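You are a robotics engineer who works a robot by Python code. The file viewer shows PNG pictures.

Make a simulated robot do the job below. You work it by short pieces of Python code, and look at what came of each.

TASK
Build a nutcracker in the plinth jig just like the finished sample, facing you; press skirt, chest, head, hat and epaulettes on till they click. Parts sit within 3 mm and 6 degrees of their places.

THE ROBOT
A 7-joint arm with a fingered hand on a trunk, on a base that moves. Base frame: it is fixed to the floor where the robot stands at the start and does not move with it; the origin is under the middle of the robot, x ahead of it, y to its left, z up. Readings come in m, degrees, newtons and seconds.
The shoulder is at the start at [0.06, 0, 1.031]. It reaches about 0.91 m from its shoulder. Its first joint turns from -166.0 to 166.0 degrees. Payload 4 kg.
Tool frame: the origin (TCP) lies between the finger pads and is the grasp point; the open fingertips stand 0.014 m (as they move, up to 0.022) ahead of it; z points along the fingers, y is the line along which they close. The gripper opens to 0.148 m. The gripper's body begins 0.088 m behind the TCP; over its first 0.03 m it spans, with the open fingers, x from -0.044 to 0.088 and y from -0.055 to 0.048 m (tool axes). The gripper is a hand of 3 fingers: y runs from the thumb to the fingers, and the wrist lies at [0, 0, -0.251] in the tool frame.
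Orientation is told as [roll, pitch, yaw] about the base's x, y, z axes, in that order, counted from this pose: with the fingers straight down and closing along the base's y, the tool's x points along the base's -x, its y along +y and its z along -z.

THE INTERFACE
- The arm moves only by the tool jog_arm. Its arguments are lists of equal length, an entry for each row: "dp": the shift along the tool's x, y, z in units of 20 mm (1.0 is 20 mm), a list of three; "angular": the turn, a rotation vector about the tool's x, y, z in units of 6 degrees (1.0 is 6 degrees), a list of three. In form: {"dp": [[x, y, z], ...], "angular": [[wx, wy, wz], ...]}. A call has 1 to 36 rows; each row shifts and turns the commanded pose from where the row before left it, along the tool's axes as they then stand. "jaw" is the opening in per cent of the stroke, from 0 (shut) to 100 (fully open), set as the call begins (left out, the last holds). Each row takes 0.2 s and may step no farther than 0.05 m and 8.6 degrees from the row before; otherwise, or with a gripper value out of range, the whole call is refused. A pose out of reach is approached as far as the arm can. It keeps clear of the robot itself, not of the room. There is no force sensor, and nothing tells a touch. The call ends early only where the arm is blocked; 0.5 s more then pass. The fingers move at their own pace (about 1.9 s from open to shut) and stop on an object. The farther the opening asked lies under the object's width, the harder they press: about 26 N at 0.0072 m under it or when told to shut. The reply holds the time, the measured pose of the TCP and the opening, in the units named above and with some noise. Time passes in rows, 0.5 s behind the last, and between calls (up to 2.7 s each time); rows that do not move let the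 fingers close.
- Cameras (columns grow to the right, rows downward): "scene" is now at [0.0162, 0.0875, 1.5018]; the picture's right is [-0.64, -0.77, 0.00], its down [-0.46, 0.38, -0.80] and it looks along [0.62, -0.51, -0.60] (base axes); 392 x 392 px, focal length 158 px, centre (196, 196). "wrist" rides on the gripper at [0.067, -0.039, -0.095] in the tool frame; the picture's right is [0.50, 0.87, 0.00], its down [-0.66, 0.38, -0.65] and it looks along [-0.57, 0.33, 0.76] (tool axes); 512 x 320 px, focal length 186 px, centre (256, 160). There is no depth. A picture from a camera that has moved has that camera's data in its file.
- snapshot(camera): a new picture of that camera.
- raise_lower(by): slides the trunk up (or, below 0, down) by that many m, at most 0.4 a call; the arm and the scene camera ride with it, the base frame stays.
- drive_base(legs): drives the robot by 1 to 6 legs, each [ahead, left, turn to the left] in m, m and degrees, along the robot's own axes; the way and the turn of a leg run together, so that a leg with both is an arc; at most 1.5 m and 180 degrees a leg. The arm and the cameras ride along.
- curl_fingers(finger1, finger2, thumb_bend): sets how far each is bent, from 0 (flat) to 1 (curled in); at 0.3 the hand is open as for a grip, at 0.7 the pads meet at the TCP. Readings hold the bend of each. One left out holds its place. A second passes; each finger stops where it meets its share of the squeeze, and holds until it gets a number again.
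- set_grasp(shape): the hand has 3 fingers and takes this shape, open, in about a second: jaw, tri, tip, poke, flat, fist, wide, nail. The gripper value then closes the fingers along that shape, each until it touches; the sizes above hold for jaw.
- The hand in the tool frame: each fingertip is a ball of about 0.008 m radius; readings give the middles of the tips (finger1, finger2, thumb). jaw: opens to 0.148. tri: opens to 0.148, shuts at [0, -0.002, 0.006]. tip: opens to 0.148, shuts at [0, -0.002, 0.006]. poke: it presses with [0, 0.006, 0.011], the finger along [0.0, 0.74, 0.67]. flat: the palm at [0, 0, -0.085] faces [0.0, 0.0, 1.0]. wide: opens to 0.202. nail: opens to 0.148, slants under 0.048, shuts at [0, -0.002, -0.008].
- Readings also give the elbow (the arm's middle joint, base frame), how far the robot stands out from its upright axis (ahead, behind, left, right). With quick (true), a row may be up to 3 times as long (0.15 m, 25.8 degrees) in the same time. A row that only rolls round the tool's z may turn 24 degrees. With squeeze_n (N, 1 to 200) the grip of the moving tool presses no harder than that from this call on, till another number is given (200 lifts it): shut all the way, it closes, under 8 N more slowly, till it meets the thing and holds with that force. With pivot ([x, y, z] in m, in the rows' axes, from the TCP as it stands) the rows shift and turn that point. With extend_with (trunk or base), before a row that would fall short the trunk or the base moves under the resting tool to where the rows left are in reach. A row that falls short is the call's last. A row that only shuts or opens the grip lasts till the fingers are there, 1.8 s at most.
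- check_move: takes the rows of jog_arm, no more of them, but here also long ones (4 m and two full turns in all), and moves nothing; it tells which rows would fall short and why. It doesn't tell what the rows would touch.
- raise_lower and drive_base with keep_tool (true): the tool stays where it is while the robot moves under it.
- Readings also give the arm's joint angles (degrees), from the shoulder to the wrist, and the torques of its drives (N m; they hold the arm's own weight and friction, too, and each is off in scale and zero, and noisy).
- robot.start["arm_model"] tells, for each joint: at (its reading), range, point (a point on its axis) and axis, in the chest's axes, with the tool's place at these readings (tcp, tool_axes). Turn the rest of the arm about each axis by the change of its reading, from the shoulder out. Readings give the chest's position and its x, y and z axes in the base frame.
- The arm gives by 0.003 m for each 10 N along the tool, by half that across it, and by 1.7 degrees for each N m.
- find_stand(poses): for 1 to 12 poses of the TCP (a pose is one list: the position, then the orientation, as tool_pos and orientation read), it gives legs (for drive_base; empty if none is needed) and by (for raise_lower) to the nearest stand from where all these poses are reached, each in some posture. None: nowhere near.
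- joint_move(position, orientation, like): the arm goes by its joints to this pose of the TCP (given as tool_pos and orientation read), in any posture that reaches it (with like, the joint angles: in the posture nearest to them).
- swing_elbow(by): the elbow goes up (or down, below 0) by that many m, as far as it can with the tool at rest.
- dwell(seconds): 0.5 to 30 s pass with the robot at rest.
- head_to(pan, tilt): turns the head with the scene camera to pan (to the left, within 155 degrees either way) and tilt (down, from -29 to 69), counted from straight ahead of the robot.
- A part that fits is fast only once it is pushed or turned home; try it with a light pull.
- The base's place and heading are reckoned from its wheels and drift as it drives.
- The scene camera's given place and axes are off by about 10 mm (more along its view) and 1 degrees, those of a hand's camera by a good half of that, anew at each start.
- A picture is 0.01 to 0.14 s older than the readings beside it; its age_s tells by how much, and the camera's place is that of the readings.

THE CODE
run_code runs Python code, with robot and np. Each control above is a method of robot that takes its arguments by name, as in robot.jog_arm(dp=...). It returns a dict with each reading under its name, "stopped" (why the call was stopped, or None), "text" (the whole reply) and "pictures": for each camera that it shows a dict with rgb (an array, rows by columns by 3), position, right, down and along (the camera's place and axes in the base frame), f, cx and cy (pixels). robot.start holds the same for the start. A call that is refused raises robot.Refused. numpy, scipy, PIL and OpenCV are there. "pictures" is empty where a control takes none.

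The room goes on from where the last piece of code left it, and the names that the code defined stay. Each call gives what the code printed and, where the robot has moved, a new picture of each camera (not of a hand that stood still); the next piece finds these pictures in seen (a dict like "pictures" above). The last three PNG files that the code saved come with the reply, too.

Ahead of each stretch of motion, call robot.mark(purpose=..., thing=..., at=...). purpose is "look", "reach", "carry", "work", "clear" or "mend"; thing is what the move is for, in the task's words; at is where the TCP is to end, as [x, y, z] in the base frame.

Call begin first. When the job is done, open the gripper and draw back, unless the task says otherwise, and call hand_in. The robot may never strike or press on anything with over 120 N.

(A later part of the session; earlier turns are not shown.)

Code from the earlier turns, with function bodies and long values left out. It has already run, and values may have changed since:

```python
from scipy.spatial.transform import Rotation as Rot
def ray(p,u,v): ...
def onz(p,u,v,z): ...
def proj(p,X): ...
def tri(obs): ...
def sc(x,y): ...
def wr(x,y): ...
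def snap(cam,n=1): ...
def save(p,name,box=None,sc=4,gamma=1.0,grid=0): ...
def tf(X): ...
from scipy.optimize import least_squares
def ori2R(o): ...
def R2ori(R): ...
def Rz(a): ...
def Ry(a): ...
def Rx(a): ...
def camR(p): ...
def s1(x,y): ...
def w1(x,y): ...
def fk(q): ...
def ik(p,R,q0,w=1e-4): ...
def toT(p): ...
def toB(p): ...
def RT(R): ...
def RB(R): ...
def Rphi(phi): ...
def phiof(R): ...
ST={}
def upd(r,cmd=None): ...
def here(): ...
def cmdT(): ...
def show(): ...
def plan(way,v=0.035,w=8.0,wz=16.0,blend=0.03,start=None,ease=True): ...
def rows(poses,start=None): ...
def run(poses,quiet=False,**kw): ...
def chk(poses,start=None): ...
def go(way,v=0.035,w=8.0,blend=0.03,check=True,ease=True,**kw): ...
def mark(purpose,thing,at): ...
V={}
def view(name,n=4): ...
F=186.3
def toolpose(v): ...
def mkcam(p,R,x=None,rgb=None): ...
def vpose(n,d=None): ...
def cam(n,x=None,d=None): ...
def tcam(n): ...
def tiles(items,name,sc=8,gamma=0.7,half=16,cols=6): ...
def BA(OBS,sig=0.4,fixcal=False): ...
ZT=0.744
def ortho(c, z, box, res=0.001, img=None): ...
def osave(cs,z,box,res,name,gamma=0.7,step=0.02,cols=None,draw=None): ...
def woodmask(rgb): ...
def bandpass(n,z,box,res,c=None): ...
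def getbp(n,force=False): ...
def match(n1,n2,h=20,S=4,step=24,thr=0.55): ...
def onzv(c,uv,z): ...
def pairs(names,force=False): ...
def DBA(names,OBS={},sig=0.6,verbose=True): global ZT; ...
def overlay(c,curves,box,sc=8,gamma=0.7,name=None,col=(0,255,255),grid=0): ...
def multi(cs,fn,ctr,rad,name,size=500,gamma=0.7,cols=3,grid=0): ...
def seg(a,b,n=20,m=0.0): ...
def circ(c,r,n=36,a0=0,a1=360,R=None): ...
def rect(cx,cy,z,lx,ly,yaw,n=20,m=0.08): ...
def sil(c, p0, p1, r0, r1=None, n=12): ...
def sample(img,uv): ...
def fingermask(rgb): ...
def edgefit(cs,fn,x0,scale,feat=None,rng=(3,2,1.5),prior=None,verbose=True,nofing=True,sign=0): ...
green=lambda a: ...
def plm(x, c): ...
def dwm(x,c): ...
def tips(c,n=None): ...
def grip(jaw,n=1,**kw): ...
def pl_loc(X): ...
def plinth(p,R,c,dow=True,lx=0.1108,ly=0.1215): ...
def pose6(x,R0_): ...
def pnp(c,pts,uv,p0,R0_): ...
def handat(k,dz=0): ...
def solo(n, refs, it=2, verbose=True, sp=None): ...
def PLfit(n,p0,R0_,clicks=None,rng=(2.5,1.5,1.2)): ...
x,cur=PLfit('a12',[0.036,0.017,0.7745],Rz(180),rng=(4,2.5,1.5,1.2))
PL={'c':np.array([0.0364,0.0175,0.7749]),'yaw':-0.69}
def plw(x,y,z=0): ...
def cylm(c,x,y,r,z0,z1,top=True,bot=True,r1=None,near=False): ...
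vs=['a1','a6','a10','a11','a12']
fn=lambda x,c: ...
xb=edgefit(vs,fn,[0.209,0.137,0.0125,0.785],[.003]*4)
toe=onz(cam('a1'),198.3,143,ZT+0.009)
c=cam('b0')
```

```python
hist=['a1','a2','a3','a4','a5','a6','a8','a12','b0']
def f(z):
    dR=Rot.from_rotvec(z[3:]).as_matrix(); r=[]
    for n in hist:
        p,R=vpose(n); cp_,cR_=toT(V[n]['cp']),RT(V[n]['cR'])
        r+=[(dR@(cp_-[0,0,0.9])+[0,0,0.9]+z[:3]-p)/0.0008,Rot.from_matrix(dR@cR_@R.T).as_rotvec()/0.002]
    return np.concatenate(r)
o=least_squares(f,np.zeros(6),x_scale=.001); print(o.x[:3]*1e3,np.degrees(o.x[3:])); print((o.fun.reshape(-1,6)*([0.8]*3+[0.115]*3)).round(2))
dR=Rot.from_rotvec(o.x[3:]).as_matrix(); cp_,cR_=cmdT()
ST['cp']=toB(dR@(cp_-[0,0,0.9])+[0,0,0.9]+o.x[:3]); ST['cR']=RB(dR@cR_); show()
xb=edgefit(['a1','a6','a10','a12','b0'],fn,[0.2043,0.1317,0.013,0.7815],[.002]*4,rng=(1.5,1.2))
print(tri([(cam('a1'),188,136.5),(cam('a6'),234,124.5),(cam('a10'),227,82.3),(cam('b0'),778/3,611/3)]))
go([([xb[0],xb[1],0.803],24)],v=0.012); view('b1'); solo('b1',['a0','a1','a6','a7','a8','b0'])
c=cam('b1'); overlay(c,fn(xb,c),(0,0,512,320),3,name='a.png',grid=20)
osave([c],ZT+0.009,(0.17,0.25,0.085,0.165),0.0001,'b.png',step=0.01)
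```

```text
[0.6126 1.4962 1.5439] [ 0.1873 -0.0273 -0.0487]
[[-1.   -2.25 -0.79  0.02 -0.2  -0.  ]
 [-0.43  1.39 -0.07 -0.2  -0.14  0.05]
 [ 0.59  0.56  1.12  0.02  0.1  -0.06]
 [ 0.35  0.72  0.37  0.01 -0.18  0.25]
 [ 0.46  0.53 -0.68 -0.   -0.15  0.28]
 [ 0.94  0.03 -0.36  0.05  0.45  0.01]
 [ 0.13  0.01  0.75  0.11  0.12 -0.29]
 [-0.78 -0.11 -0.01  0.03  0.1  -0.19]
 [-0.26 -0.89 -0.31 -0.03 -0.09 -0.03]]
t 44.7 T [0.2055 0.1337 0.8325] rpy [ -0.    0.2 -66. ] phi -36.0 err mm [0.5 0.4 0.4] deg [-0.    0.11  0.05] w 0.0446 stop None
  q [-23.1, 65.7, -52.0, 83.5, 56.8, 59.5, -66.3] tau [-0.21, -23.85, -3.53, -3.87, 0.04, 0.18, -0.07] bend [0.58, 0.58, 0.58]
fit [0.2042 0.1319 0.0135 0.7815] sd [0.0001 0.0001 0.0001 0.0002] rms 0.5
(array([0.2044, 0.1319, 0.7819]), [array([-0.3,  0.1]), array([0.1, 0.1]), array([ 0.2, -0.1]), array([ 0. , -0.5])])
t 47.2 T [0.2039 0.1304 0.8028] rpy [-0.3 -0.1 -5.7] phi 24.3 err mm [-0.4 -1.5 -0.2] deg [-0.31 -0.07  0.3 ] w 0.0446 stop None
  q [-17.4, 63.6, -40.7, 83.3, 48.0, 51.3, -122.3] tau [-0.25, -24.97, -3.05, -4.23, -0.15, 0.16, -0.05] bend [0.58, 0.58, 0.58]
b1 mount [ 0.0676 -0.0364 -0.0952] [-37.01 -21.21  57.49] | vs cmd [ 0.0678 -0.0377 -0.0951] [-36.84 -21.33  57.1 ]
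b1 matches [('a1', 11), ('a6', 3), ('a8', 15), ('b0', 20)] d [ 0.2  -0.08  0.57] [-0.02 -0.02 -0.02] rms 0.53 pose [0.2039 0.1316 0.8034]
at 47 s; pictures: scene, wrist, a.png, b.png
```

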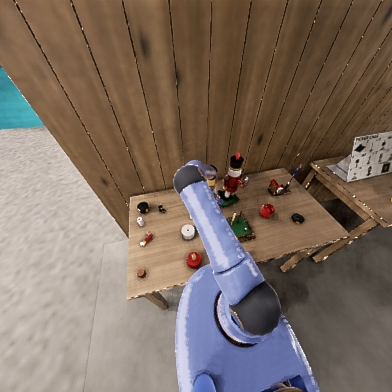

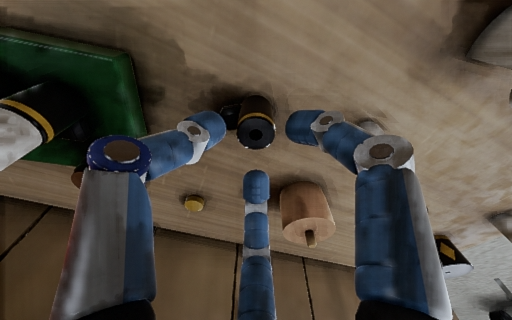

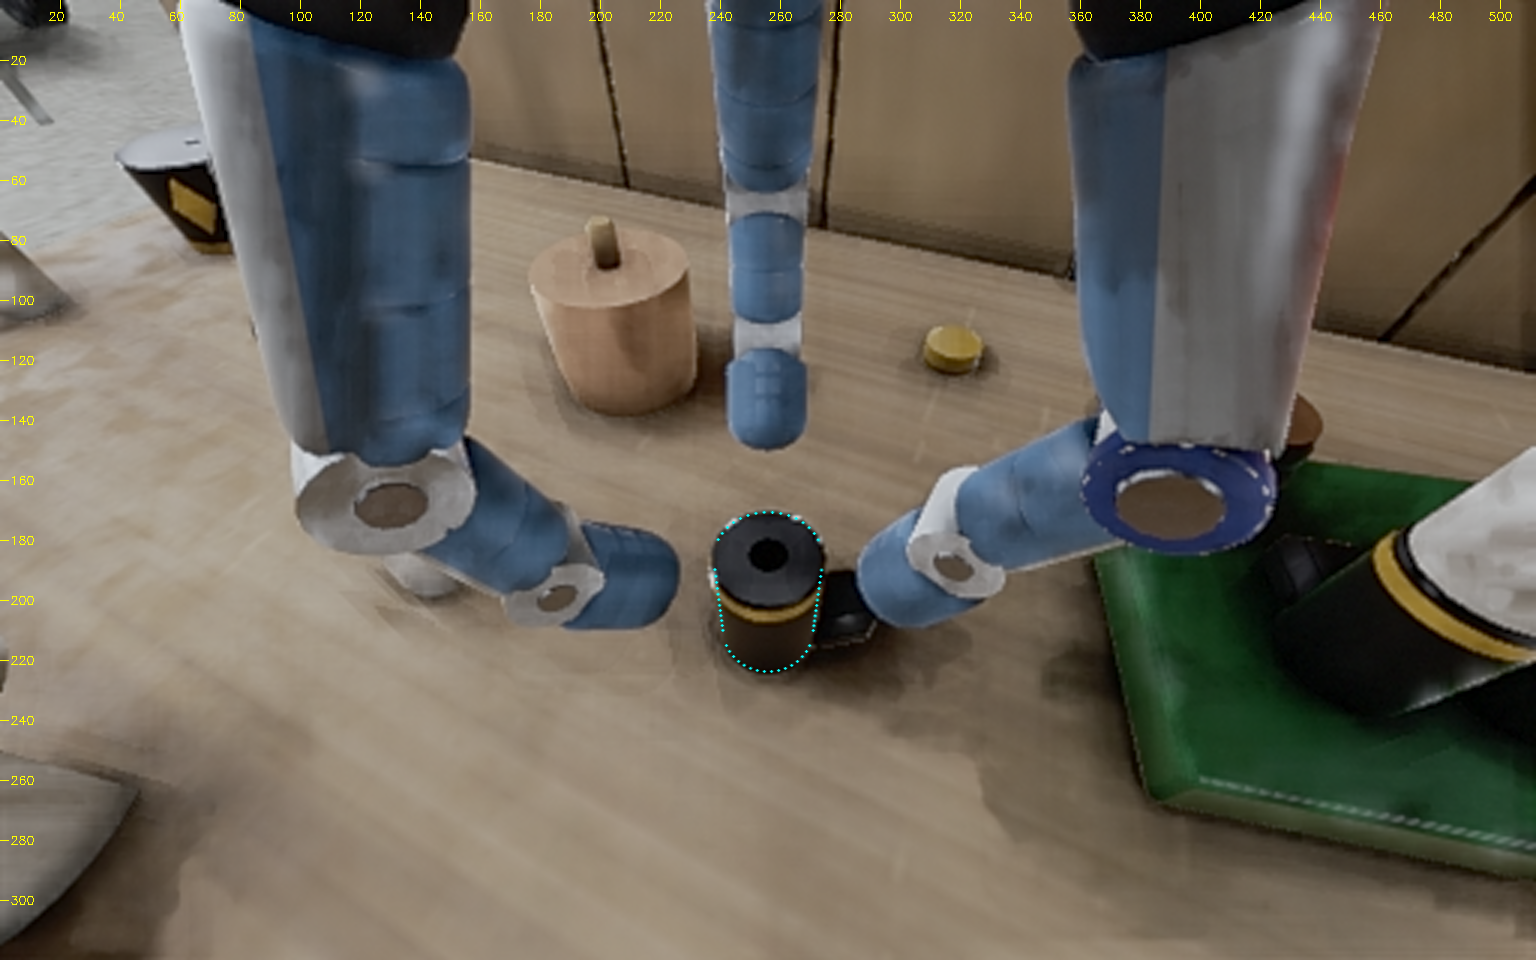

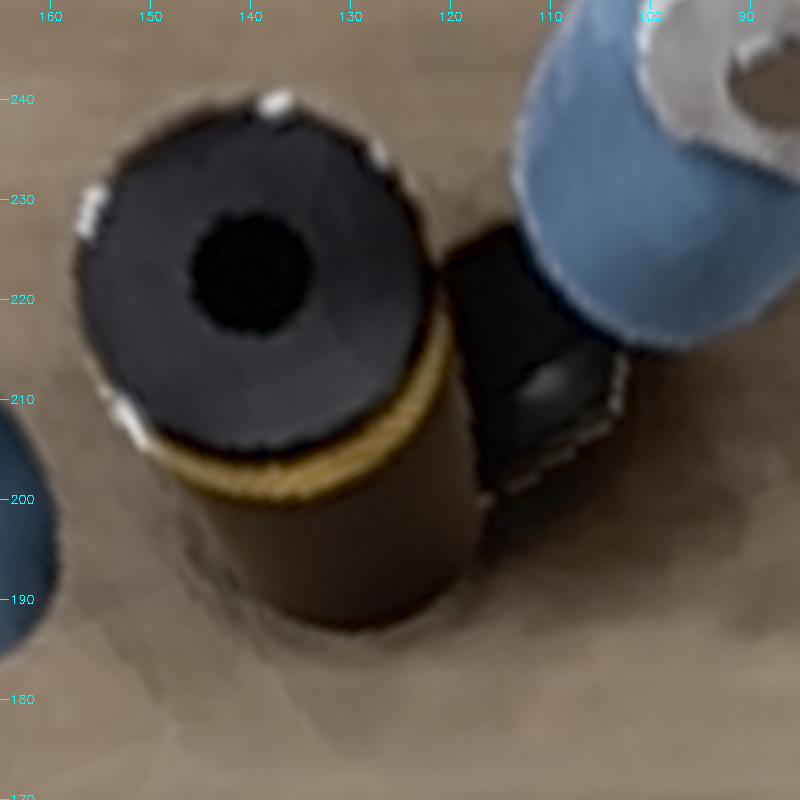

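```python
go([([0.2044,0.1322,0.7775],26)],v=0.012)
grip(0,squeeze_n=14); view('b2'); solo('b2',['a1','a8','b0','b1'])
c=cam('b2'); overlay(c,fn(xb,c),(166,110,346,250),7,name='a.png',grid=20)
def tipc(r=None):
    T=np.array((r or ST['r'])['fingertips']); A=np.c_[2*T[:,:2],np.ones(3)]; s_=np.linalg.solve(A,(T[:,:2]**2).sum(1)); return s_[:2],np.sqrt(s_[2]+s_[:2]@s_[:2])
print(tipc())
```

```text
t 48.5 T [0.2026 0.1317 0.7765] rpy [-0.3  0.2 -4. ] phi 26.0 err mm [-1.8 -0.5 -1. ] deg [-0.29  0.22  0.  ] w 0.0446 stop None
  q [-16.0, 66.2, -38.4, 82.2, 48.4, 49.0, -124.3] tau [-0.3, -25.62, -3.11, -3.72, -0.01, -0.08, -0.05] bend [0.58, 0.58, 0.58]
t 49.8 T [0.2027 0.1318 0.7767] rpy [-0.3  0.1 -4. ] phi 26.0 err mm [-1.7 -0.4 -0.8] deg [-0.29  0.12  0.  ] w 0.024 stop None
  q [-16.0, 66.2, -38.4, 82.3, 48.4, 49.0, -124.3] tau [-0.08, -24.6, -2.98, -4.18, -0.05, -0.08, -0.03] bend [0.64, 0.63, 0.64]
  tips [[0.0178, 0.01, 0.0068], [-0.0178, 0.0092, 0.0066], [-0.0002, -0.0192, 0.0059]]
b2 mount [ 0.0663 -0.0394 -0.0946] [-36.97 -21.19  57.22] | vs cmd [ 0.0679 -0.0394 -0.0941] [-36.64 -21.25  57.18]
b2 matches [('a1', 11), ('a8', 16), ('b0', 13), ('b1', 30)] d [0.06 0.22 0.6 ] [-0.01  0.01  0.04] rms 0.41 pose [0.203  0.1317 0.777 ]
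(array([0.0002, 0.0007]), np.float64(0.019905407892414483))
at 50 s; pictures: scene, wrist, a.png
```

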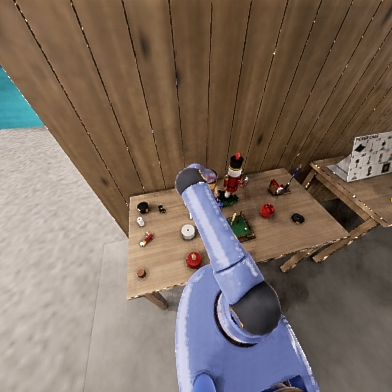

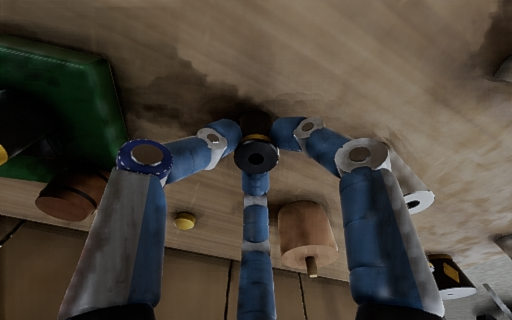

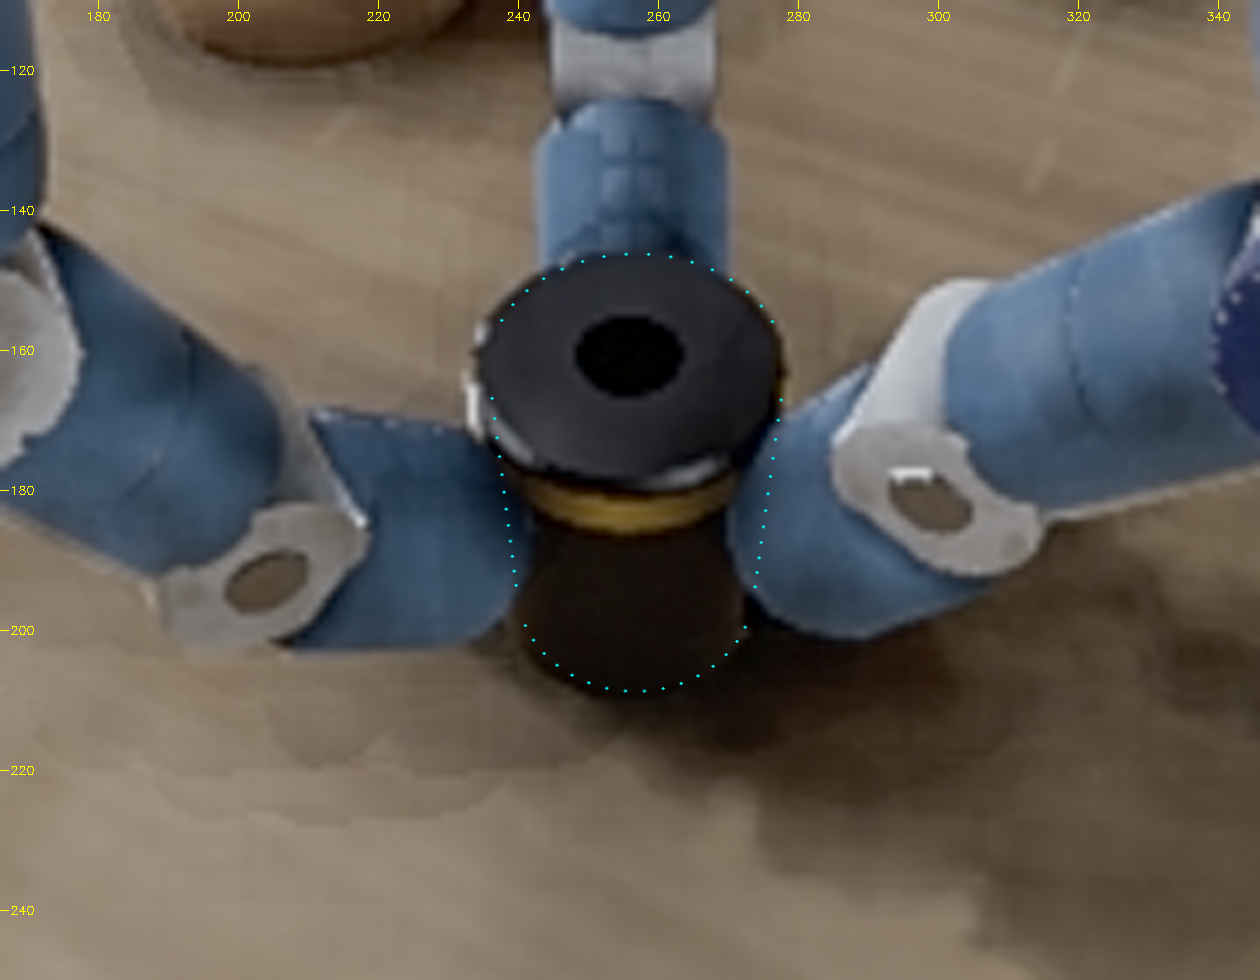

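```python
DR=plw(0.02,-0.018); DL=plw(0.02,0.018); print(DR,DL)
mark('carry','boot',[DR[0],DR[1],0.81])
go([([0.2035,0.1322,0.83],20),([0.13,0.07,0.945],-45),([DR[0],DR[1],0.945],-92.5),([DR[0],DR[1],0.931],-92.5)],v=0.03,blend=0.012); view('b3'); solo('b3',['a1','a2','a6','a7','a8'])
def held(n,r,zt,zb,x0=(0,0,0,0),top=True,bot=True,sides=True,hole=None,name='b.png',rad=0.035,r1=None,sc=[.001,.001,.001,.001,.0005,.001],show_=True):
    # cylinder in the hand: top centre (x0,y0,zt), bottom centre (x1,y1,zb), tool frame
    c=tcam(n)
    def fn(x,c):
        a=np.array([x[0],x[1],zt+x[5]]);b=np.array([x[2],x[3],zb+x[5]]); ax=(b-a)/np.linalg.norm(b-a)
        e1=np.array([1.,0,0]); e1-=ax*(e1@ax); e1/=np.linalg.norm(e1); R=np.stack([e1,np.cross(ax,e1),ax],1); out=[]
        rt=(r1 or r)+x[4]
        if top: out+=[circ(a,rt,24,50,250,R)]
        if bot: out+=[circ(b,r+x[4],14,-75,15,R)]
        if sides: out+=sil(c,a,b,rt,r+x[4])
        if hole: out+=[circ(a,hole,20,0,342,R)]
        return out
    x=edgefit([c],fn,np.r_[x0,0,0],sc,rng=(2.5,1.5,1.2))
    if show_: multi([c],lambda c:fn(x,c),[0,0,(zt+zb)/2],rad,name,size=800)
    return x
xh=held('b3',0.0135,-0.0045,0.0347,hole=0.0049)
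x,cur=PLfit('b3',PL['c'],Rz(180+PL['yaw']))
c=cam('b3'); overlay(c,cur+tips(c,'b3'),(106,60,406,320),4.5,name='a.png',grid=20); print(tipc())
```

```text
[ 0.0562 -0.0007  0.7749] [0.0566 0.0353 0.7749]
t 53.8 T [ 0.0534 -0.0006  0.9299] rpy [   0.3    0.1 -122.4] phi -92.4 err mm [-2.8  0.2 -1.1] deg [-0.08 -0.31  0.1 ] w 0.024 stop None
  q [-22.1, 53.1, -71.7, 109.4, 57.7, 64.1, -40.9] tau [-0.31, -17.66, -4.12, -3.9, -0.06, 0.01, -0.06] bend [0.64, 0.64, 0.64]
b3 mount [ 0.0701 -0.0369 -0.0953] [-36.92 -21.39  57.35] | vs cmd [ 0.0685 -0.04   -0.0941] [-37.15 -21.12  57.36]
b3 matches [('a1', 42), ('a2', 39), ('a6', 5)] d [-0.36 -1.04 -0.08] [ 0.04  0.03 -0.07] rms 0.53 pose [ 0.0546 -0.0008  0.9299]
fit [-0.0002  0.0016 -0.0003  0.0011  0.0005 -0.0015] sd [0.0004 0.0003 0.0004 0.0003 0.0001 0.0006] rms 0.47
fit [ 0.0383  0.0221  0.778  -1.9624 -0.2963  0.0049  0.112   0.122 ] sd [0.0001 0.0004 0.0009 0.3429 0.0801 0.1236 0.0004 0.0005] rms 0.62
(array([0.0002, 0.002 ]), np.float64(0.019363239543184304))
at 54 s; pictures: scene, wrist, b.png, a.png
```

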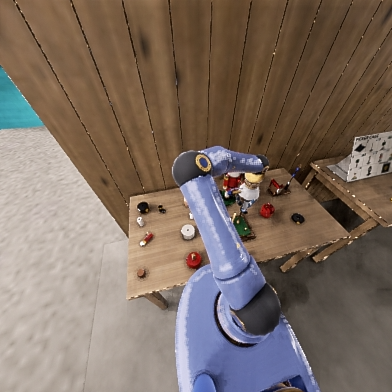

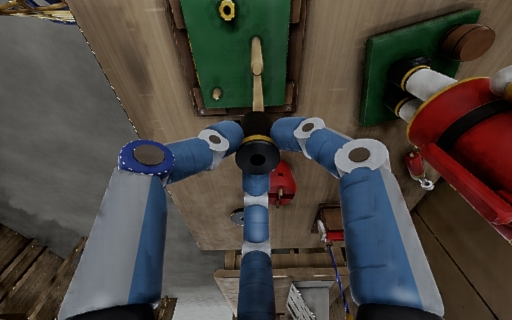

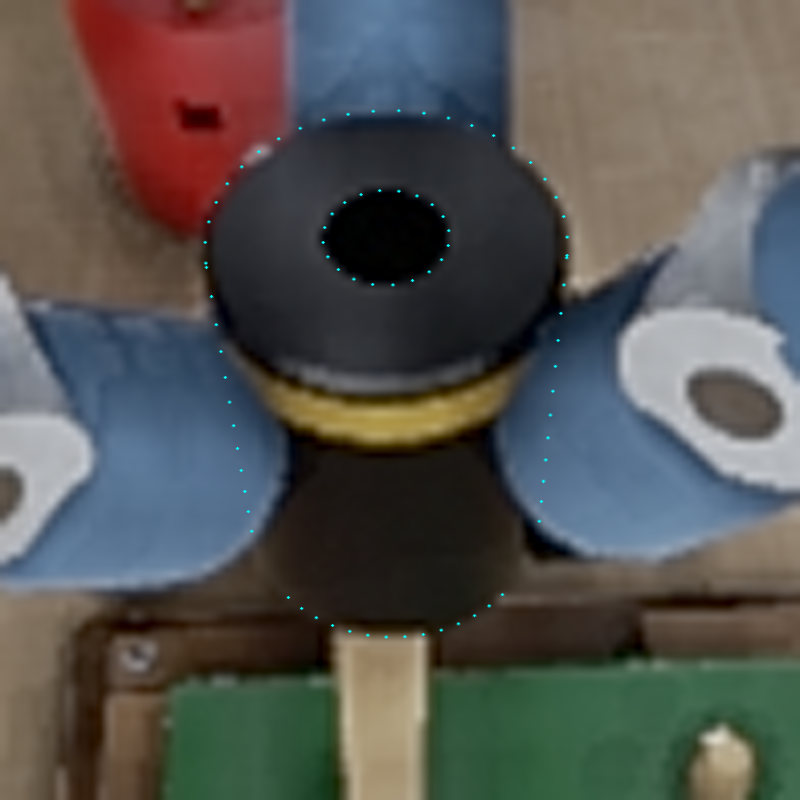

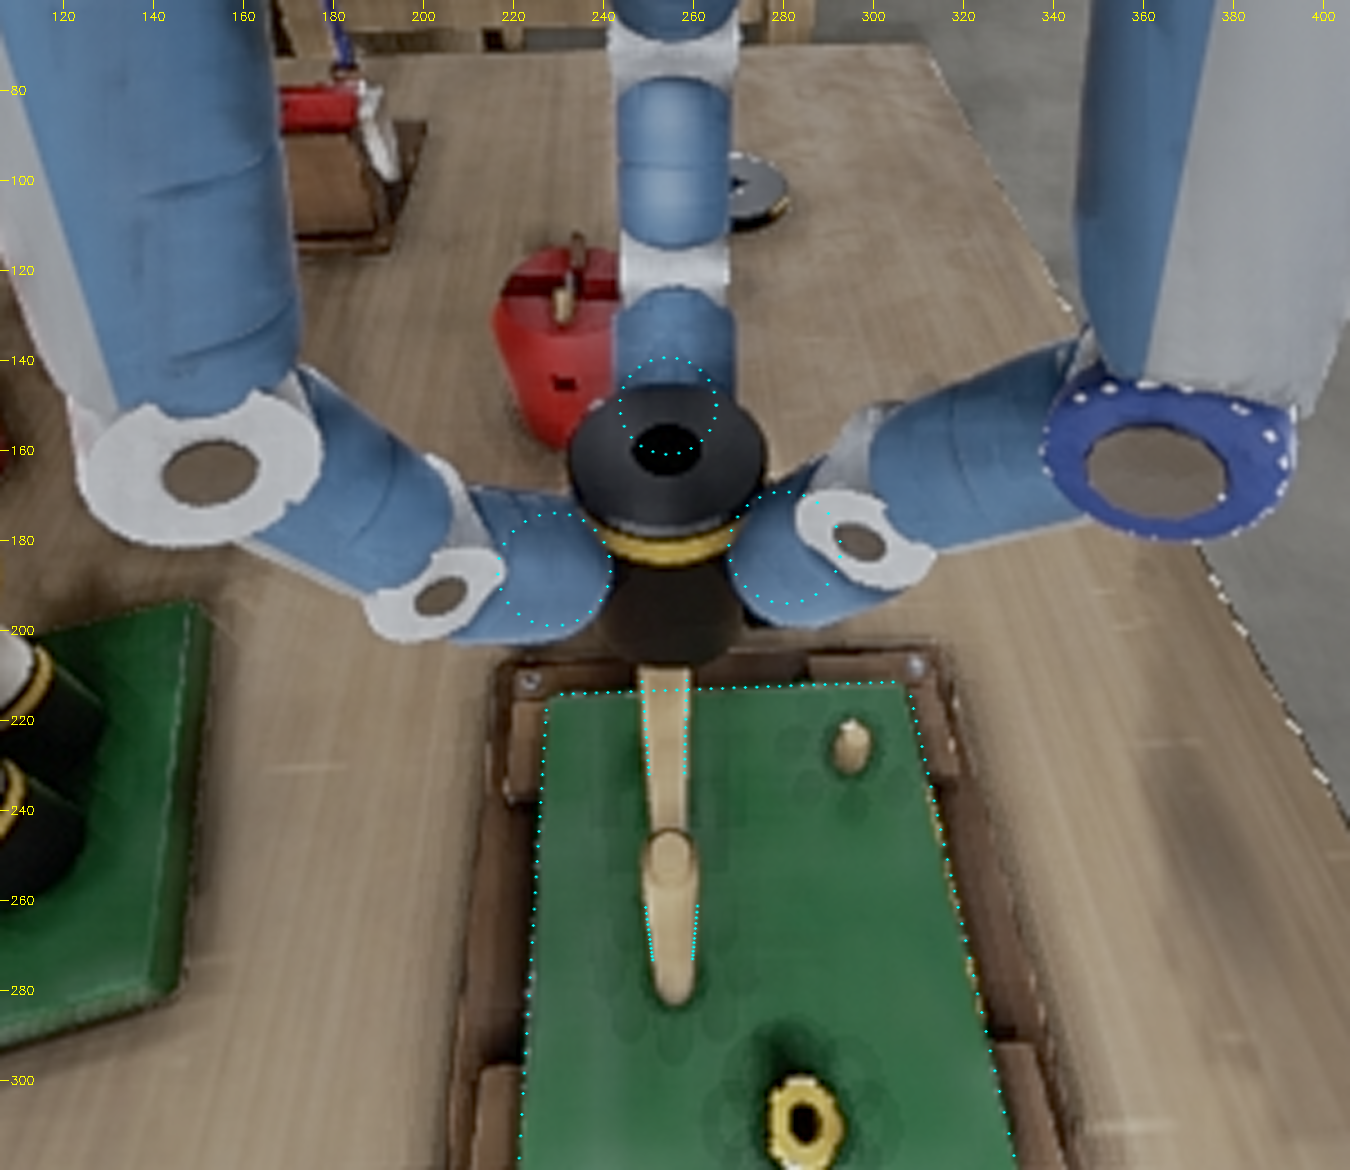

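```python
xh=held('b3',0.0135,-0.0047,0.0347,x0=(-0.001,0.002,-0.001,0.002),hole=0.0049,sc=[.001,.001,.001,.001,.0002,.0001],show_=False)
def plmodel(x,c,dow=(1,1),z0=0.055):
    R=Rz(x[2]); p=np.array([x[0],x[1],PL['c'][2]+(x[3] if len(x)>3 else 0)])
    out=[q@R.T+p for q in rect(0,0,0,0.1122,0.1218,0,30,0.04)]
    for k,y in zip(dow,(-0.018,0.018)):
        if k:
            out+=sil(c,p+R@[0.02,y,z0],p+R@[0.02,y,0.108],0.0043)
    return out
def PL3(n,dow=(1,1),show_=True,rng=(2.5,1.5,1.2),z0=0.055):
    x=edgefit([n],lambda x,c:plmodel(x,c,dow,z0),[*PL['c'][:2],PL['yaw']],[.002,.002,1],None,rng=rng)
    if show_: overlay(cam(n),plmodel(x,cam(n),dow,z0),(106,60,406,320),4.5,name='a.png',grid=20)
    return x
x=PL3('b3')
c=cam('b3'); print('left dowel top',onz(c,106+671/4.5,60+857/4.5,0.888),'expected',DL)
print(tri([(c,106+671/4.5,60+857/4.5),(cam('a12'),86+430/4.2,30+40/4.2)]))
pt,Rt=vpose('b3'); hole=pt+Rt@[xh[2],xh[3],0.0347]; tgt=np.r_[x[:2],0]+Rz(x[2])@[0.02,-0.018,0]; print(hole,tgt,tgt-hole)
for n in ['a11','a12']: PL3(n,show_=False)
```

```text
fit [-0.0011  0.0021 -0.0009  0.0016  0.0006 -0.    ] sd [0.0001 0.0001 0.0002 0.0003 0.0001 0.0001] rms 0.53
fit [ 0.038   0.0197 -0.6256] sd [0.0001 0.0001 0.126 ] rms 0.72
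left dowel top [0.0577 0.0385 0.888 ] expected [0.0566 0.0353 0.7749]
(array([0.0582, 0.0372, 0.8847]), [array([-0.8, -0.7]), array([-1.5,  0.5])])
[ 0.0556 -0.0025  0.8952] [0.0578 0.0015 0.    ] [ 0.0022  0.004  -0.8952]
fit [ 0.0346  0.017  -0.494 ] sd [0.0001 0.     0.0854] rms 0.46
fit [ 0.0363  0.0174 -0.66  ] sd [0.0001 0.     0.0706] rms 0.52
at 54 s; pictures: a.png
```

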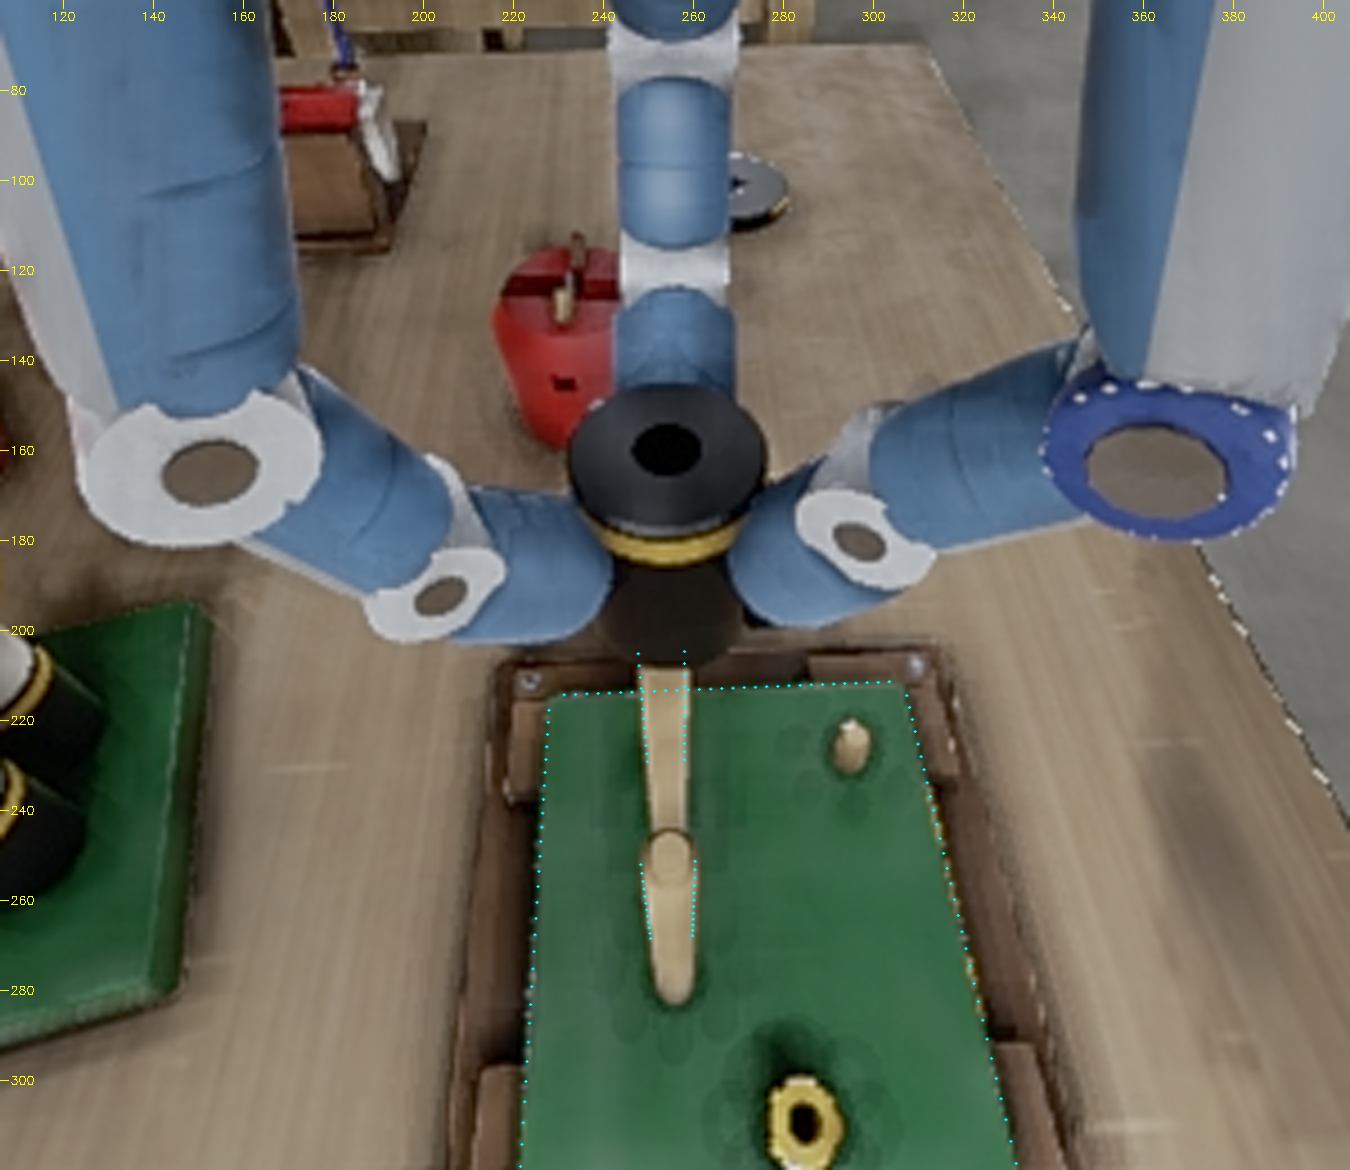

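```python
SCR={'NL':[-0.0272,0.088,0.7625],'NR':[-0.028,-0.052,0.7625],'FR':[0.1005,-0.0525,0.7625],'FL':[0.1015,0.0875,0.7625]}
def blob(n,u,v,rad=3.5,it=3):
    a=V[n]['rgb']; w=a[...,2]-0.55*a[...,0]
    for k in range(it):
        yy,xx=np.mgrid[int(v-rad-2):int(v+rad+3),int(u-rad-2):int(u+rad+3)]
        ok=(yy>=0)&(yy<320)&(xx>=0)&(xx<512); yy,xx=yy[ok],xx[ok]
        m=((xx+.5-u)**2+(yy+.5-v)**2)<rad**2; ww=w[yy,xx]; lo=np.percentile(ww,30); hi=ww[m].max(); q=np.clip((ww-lo)/(hi-lo+1e-6)-0.25,0,0.5)*m
        u,v=((xx+.5)*q).sum()/q.sum(),((yy+.5)*q).sum()/q.sum()
    return u,v
items=[]
cand=[('a1','NL'),('a1','NR'),('a1','FR'),('a2','FR'),('a6','NL'),('a7','FR'),('a7','NL'),('a8','FR'),('a9','NL'),('a9','FR'),('a10','NL'),('a10','FR'),('a11','NL'),('a11','FR'),('a12','NL'),('b0','FL'),('b0','FR'),('b3','FR'),('b3','NR')]
for n,k in cand:
    c=cam(n); u=proj(c,SCR[k]); d=np.linalg.norm(np.array(SCR[k])-c['position']); u2=blob(n,*u,rad=max(3,0.0052*F/d*1.2)); items.append((n,*u2)); print(n,k,np.round(onz(c,*u2,0.7625)[:2]*1e3,1),end=' | ')
tiles(items,'a.png',sc=8,half=12,cols=7)
```

```text
a1 NL [-27.5  88. ] | a1 NR [-29. -52.] | a1 FR [104.3 -51.7] | a2 FR [101.7 -52.8] | a6 NL [-27.2  87.6] | a7 FR [101.  -52.8] | a7 NL [-26.1  88.9] | a8 FR [101.1 -52.4] | a9 NL [-27.2  88.1] | a9 FR [101.4 -52.6] | a10 NL [-27.2  87.9] | a10 FR [102.1 -52.5] | a11 NL [-27.   87.7] | a11 FR [101.3 -52.9] | a12 NL [-27.1  87.7] | b0 FL [102.8  87.3] | b0 FR [101.5 -52.3] | b3 FR [102.  -52.6] | b3 NR [-28.3 -51.8] |
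at 54 s; pictures: a.png
```

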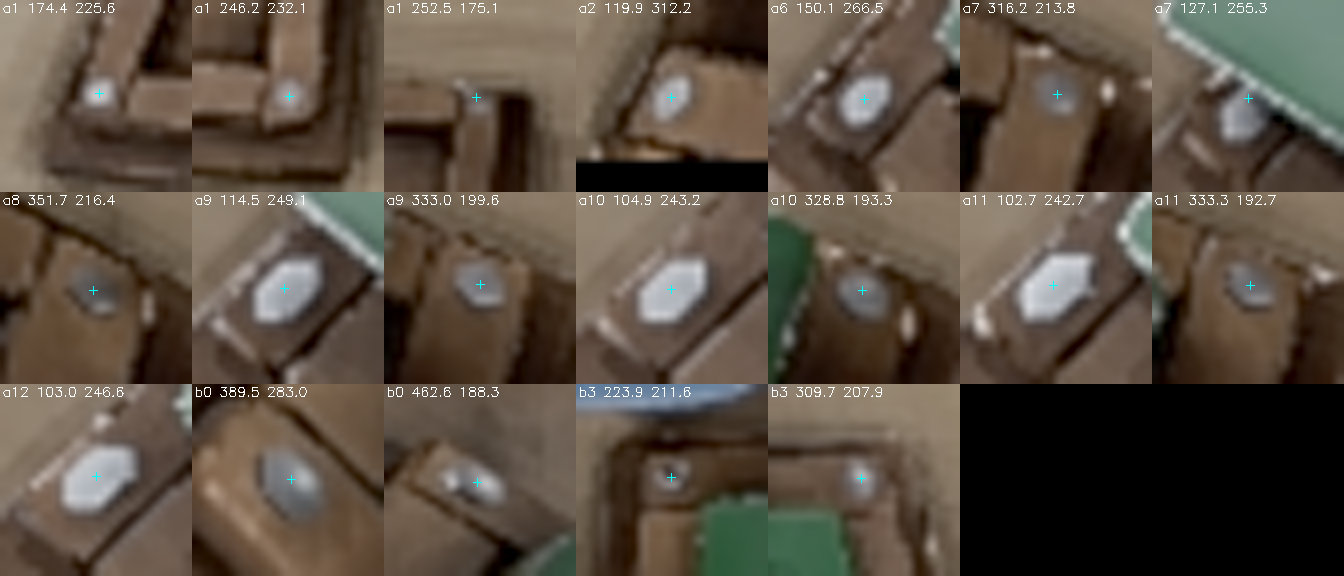

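```python
SCR={'NL':[-0.0272,0.0878,0.7625],'NR':[-0.0285,-0.052,0.7625],'FR':[0.1015,-0.0526,0.7625],'FL':[0.1028,0.0873,0.7625]}
c0=cmdT()[0]; d=np.array([0.0017,0.0044,0])
go([(c0+d+[0,0,-0.002],None),(c0+d+[0,0,-0.016],None)],v=0.004,blend=0.0005); view('b4'); solo('b4',['a1','a2','b3'])
x=PL3('b4'); xh=held('b4',0.0135,-0.0047,0.0347,x0=(-0.001,0.002,-0.001,0.002),hole=0.0049,sc=[.001,.001,.001,.001,.0002,.0001],show_=False)
pt,Rt=vpose('b4'); hole=pt+Rt@[xh[2],xh[3],0.0347]; tgt=np.r_[x[:2],0]+Rz(x[2])@[0.02,-0.018,0]; print(hole,tgt,tgt-hole)
```

```text
t 55.7 T [0.0579 0.002  0.9167] rpy [   0.3    0.  -122.3] phi -92.3 err mm [ 0.  -1.7  1.7] deg [-0.16 -0.25  0.2 ] w 0.0265 stop None
  q [-22.0, 54.9, -70.8, 109.5, 60.0, 63.4, -41.6] tau [0.55, -13.95, -2.69, -1.97, -0.25, -0.2, -0.06] bend [0.64, 0.64, 0.64]
b4 mount [ 0.0688 -0.0385 -0.0971] [-36.9  -21.21  57.58] | vs cmd [ 0.0672 -0.0383 -0.0986] [-37.2  -21.    57.46]
b4 matches [('a1', 39), ('a2', 30), ('b3', 99)] d [ 0.07  0.03 -0.33] [ 0.05 -0.02  0.03] rms 0.31 pose [0.0586 0.0027 0.9173]
fit [ 0.038   0.0201 -0.4246] sd [0.0001 0.0001 0.1245] rms 0.7
fit [-0.002   0.004  -0.0014  0.0022  0.0008 -0.0001] sd [0.0001 0.0001 0.0003 0.0003 0.0001 0.0001] rms 0.72
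[0.0599 0.0003 0.8826] [0.0578 0.0019 0.    ] [-0.002   0.0016 -0.8826]
at 56 s; pictures: scene, wrist, a.png
```

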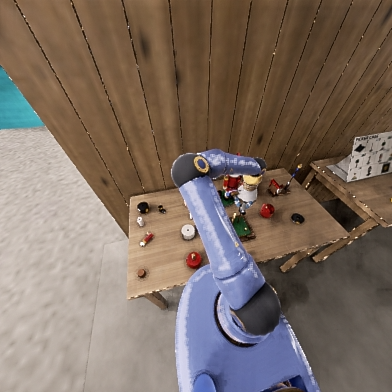

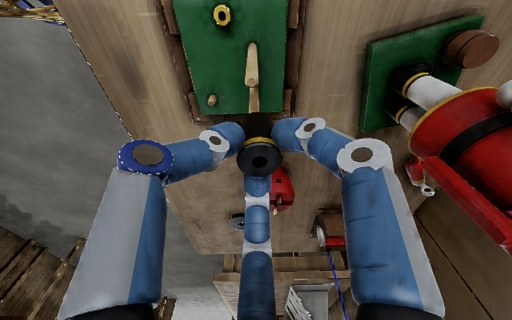

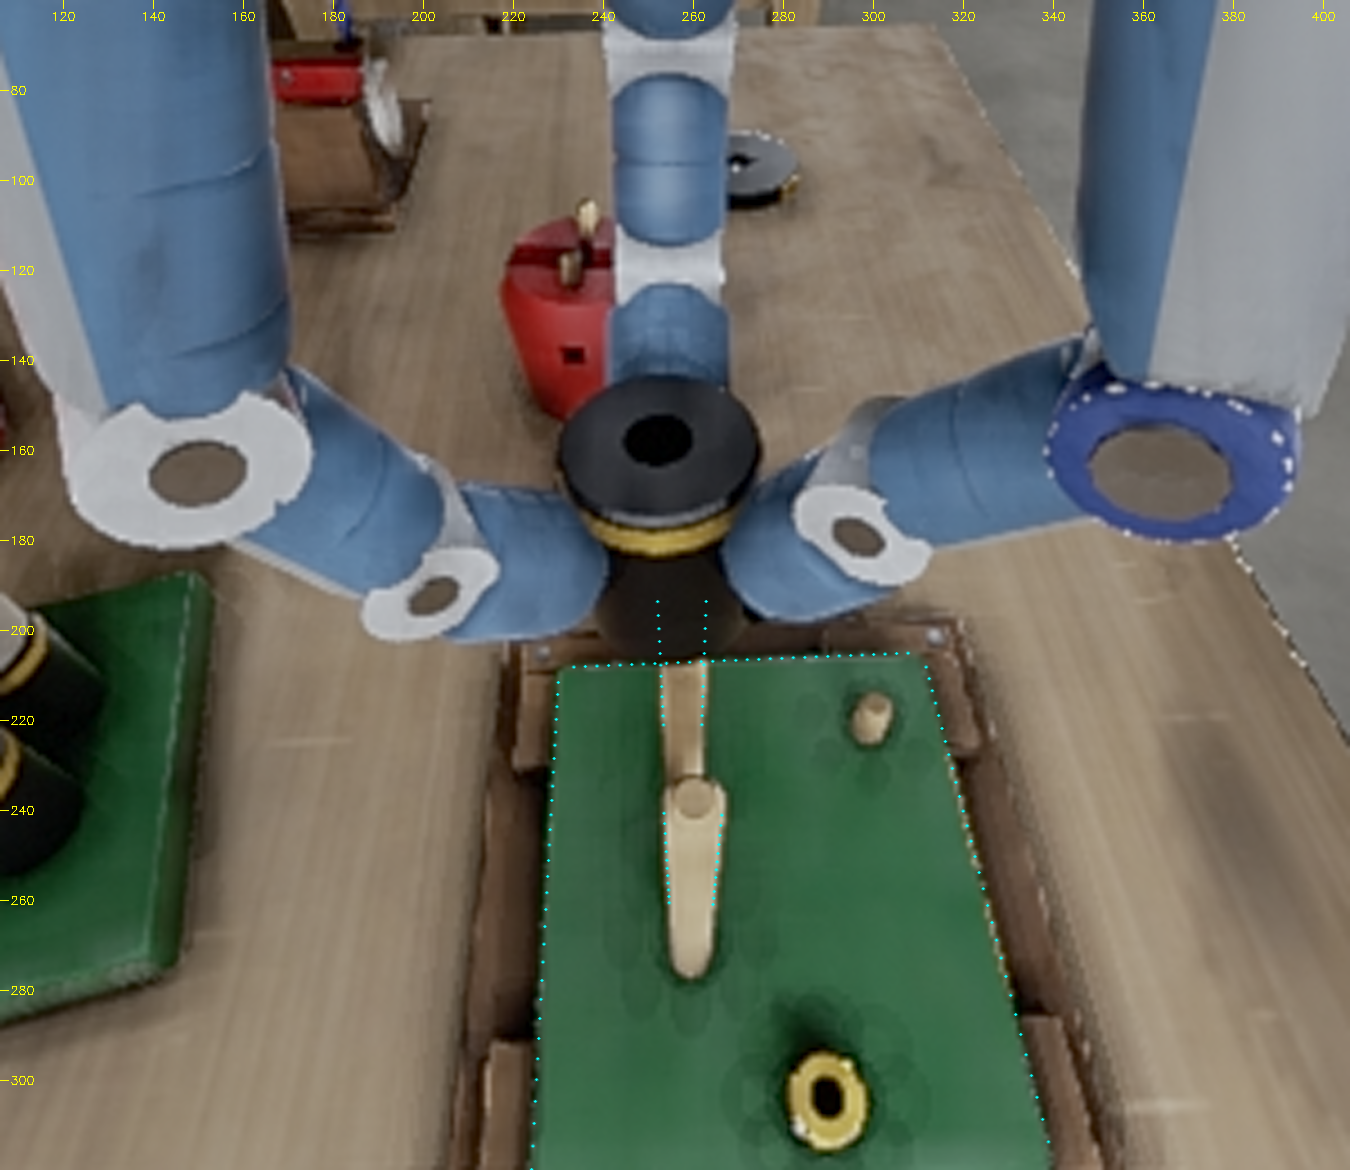

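```python
def bootoff(n,side=-0.018,r=0.0135,zt=-0.0047,zb=0.0347,free=0.001,dow=(1,1),hole=0.0049):
    x=PL3(n,dow); xh=held(n,r,zt,zb,x0=(-0.001,0.002,-0.001,0.002),hole=hole,sc=[.001,.001,.001,.001,.0001,free])
    pt,Rt=vpose(n); hl=pt+Rt@[xh[2],xh[3],zb+xh[5]]; tp=pt+Rt@[xh[0],xh[1],zt+xh[5]]; tgt=np.r_[x[:2],0.8876]+Rz(x[2])@[0.02,side,0]
    print('bottom',hl,'top',tp,'target',tgt,'need mm',np.round((tgt-hl)*1e3,1),'tips',tipc()); return tgt-hl
c0=cmdT()[0]
go([(c0+[0,0,0.007],None),(c0+[-0.002,0.0005,0.007],None)],v=0.004,blend=0.0005); view('b5'); solo('b5',['a1','a2','b3'])
d=bootoff('b5',r=0.0141)
```

```text
t 56.9 T [0.0577 0.0032 0.9227] rpy [   0.2    0.  -122.3] phi -92.3 err mm [ 1.8 -1.   0.7] deg [-0.11 -0.17  0.2 ] w 0.0265 stop None
  q [-22.5, 54.3, -71.3, 109.7, 59.3, 63.7, -41.3] tau [-0.08, -17.67, -4.06, -3.79, -0.05, 0.09, -0.02] bend [0.64, 0.64, 0.64]
b5 mount [ 0.0679 -0.0395 -0.0943] [-36.88 -21.29  57.45] | vs cmd [ 0.0679 -0.038  -0.0949] [-37.09 -21.12  57.31]
b5 matches [('a1', 38), ('a2', 32), ('b3', 96)] d [-0.7  -0.33 -0.25] [ 0.01 -0.   -0.04] rms 0.34 pose [0.0569 0.0035 0.922 ]
fit [ 0.0382  0.0199 -0.4431] sd [0.0001 0.0001 0.1216] rms 0.68
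fit [-0.0012  0.0032 -0.0006  0.0014  0.     -0.0009] sd [0.0003 0.0002 0.0003 0.0004 0.0001 0.0004] rms 0.42
bottom [0.0579 0.0021 0.8883] top [0.0589 0.0007 0.9277] target [0.058  0.0018 0.8876] need mm [ 0.1 -0.3 -0.7] tips (array([0.0001, 0.0026]), np.float64(0.019237095142355838))
at 57 s; pictures: scene, wrist, a.png, b.png
```

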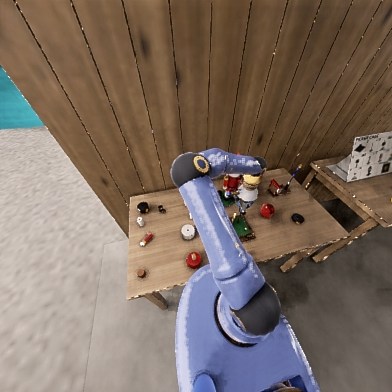

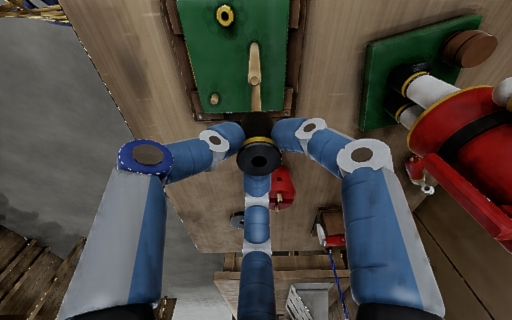

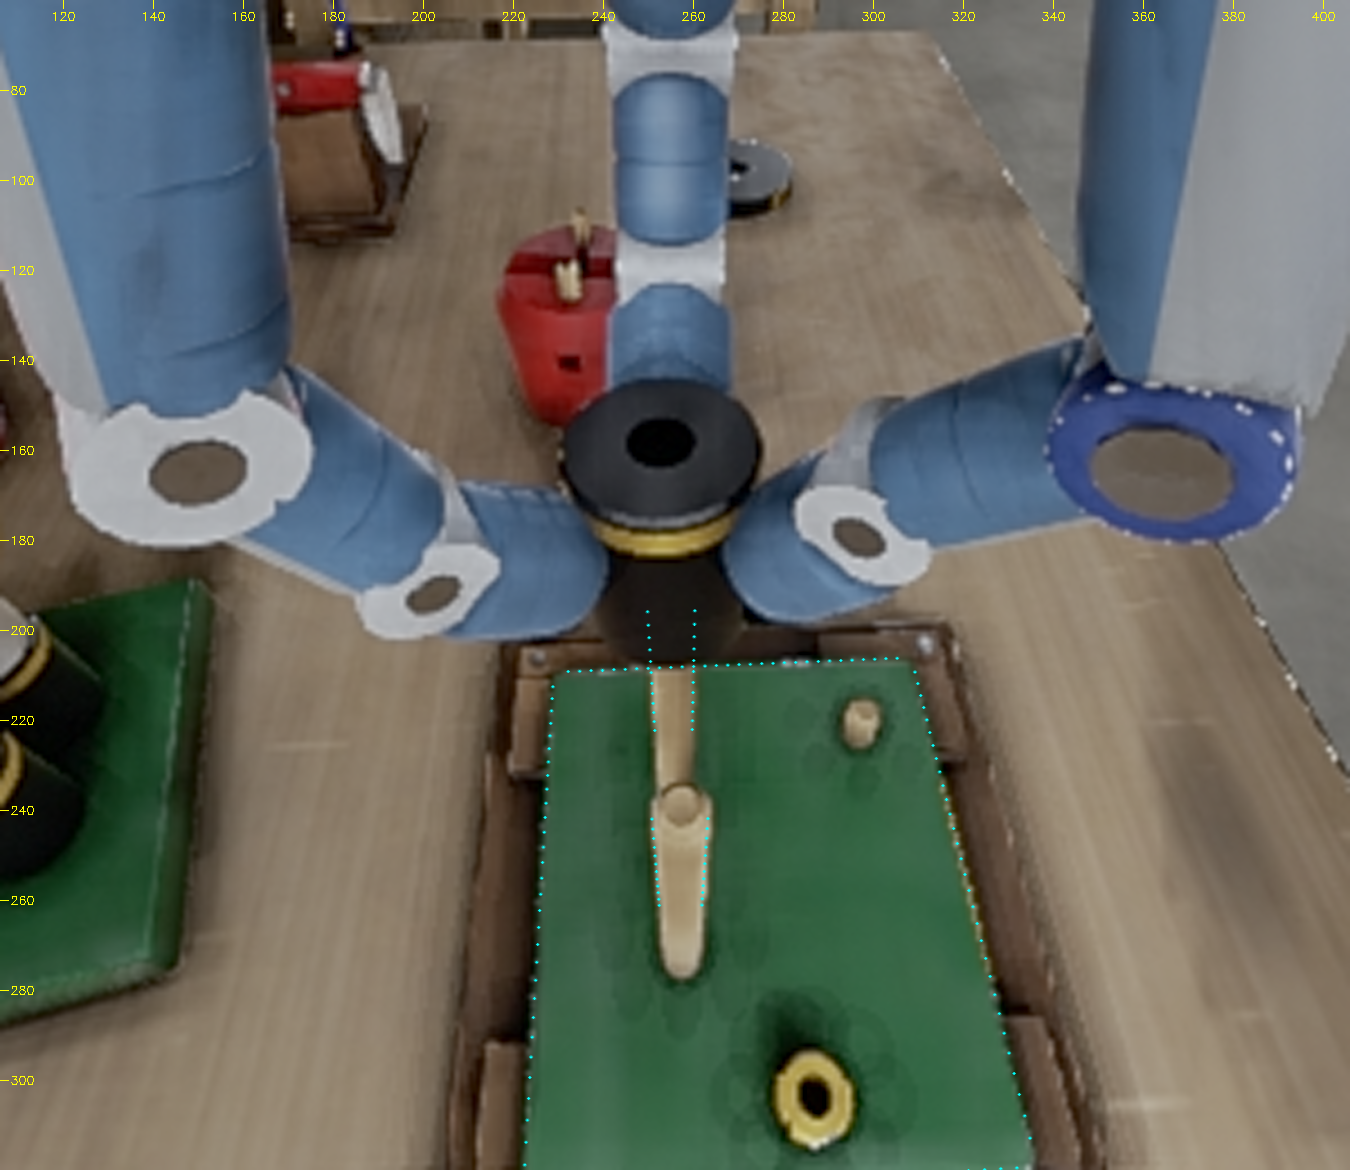

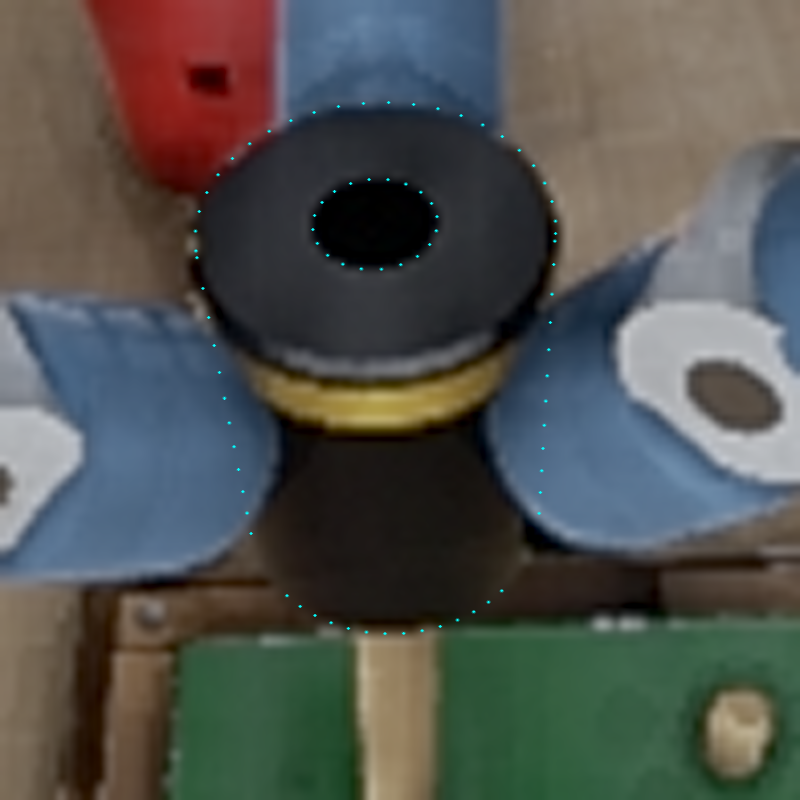

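```python
c0=cmdT()[0]
go([(c0+[0,0,-0.012],None)],v=0.004); view('b6'); solo('b6',['a1','a2','b3'])
d=bootoff('b6',r=0.0141)
```

```text
t 58.2 T [0.0559 0.003  0.9093] rpy [   0.2   -0.1 -122.3] phi -92.3 err mm [ 0.  -1.2 -0.7] deg [-0.19 -0.12  0.2 ] w 0.0255 stop None
  q [-21.8, 55.1, -69.8, 110.3, 60.5, 62.2, -42.0] tau [-0.3, -17.75, -3.73, -3.7, 0.03, 0.59, -0.01] bend [0.64, 0.64, 0.64]
b6 mount [ 0.0691 -0.0385 -0.0952] [-36.9  -21.16  57.47] | vs cmd [ 0.0682 -0.0385 -0.0942] [-37.16 -21.08  57.3 ]
b6 matches [('a1', 37), ('a2', 31), ('b3', 95)] d [-0.44 -0.29  0.04] [ 0.02 -0.04 -0.08] rms 0.38 pose [0.0562 0.0036 0.9093]
fit [ 0.0382  0.0201 -0.4887] sd [0.0001 0.0002 0.1239] rms 0.68
fit [-0.0007  0.0026 -0.0009  0.0023  0.0001 -0.0013] sd [0.0003 0.0002 0.0003 0.0003 0.0001 0.0004] rms 0.42
bottom [0.0578 0.0015 0.8759] top [0.058  0.0016 0.9153] target [0.058  0.002  0.8876] need mm [ 0.3  0.5 11.7] tips (array([0.0001, 0.0022]), np.float64(0.019460351501935886))
at 58 s; pictures: scene, wrist, a.png, b.png
```

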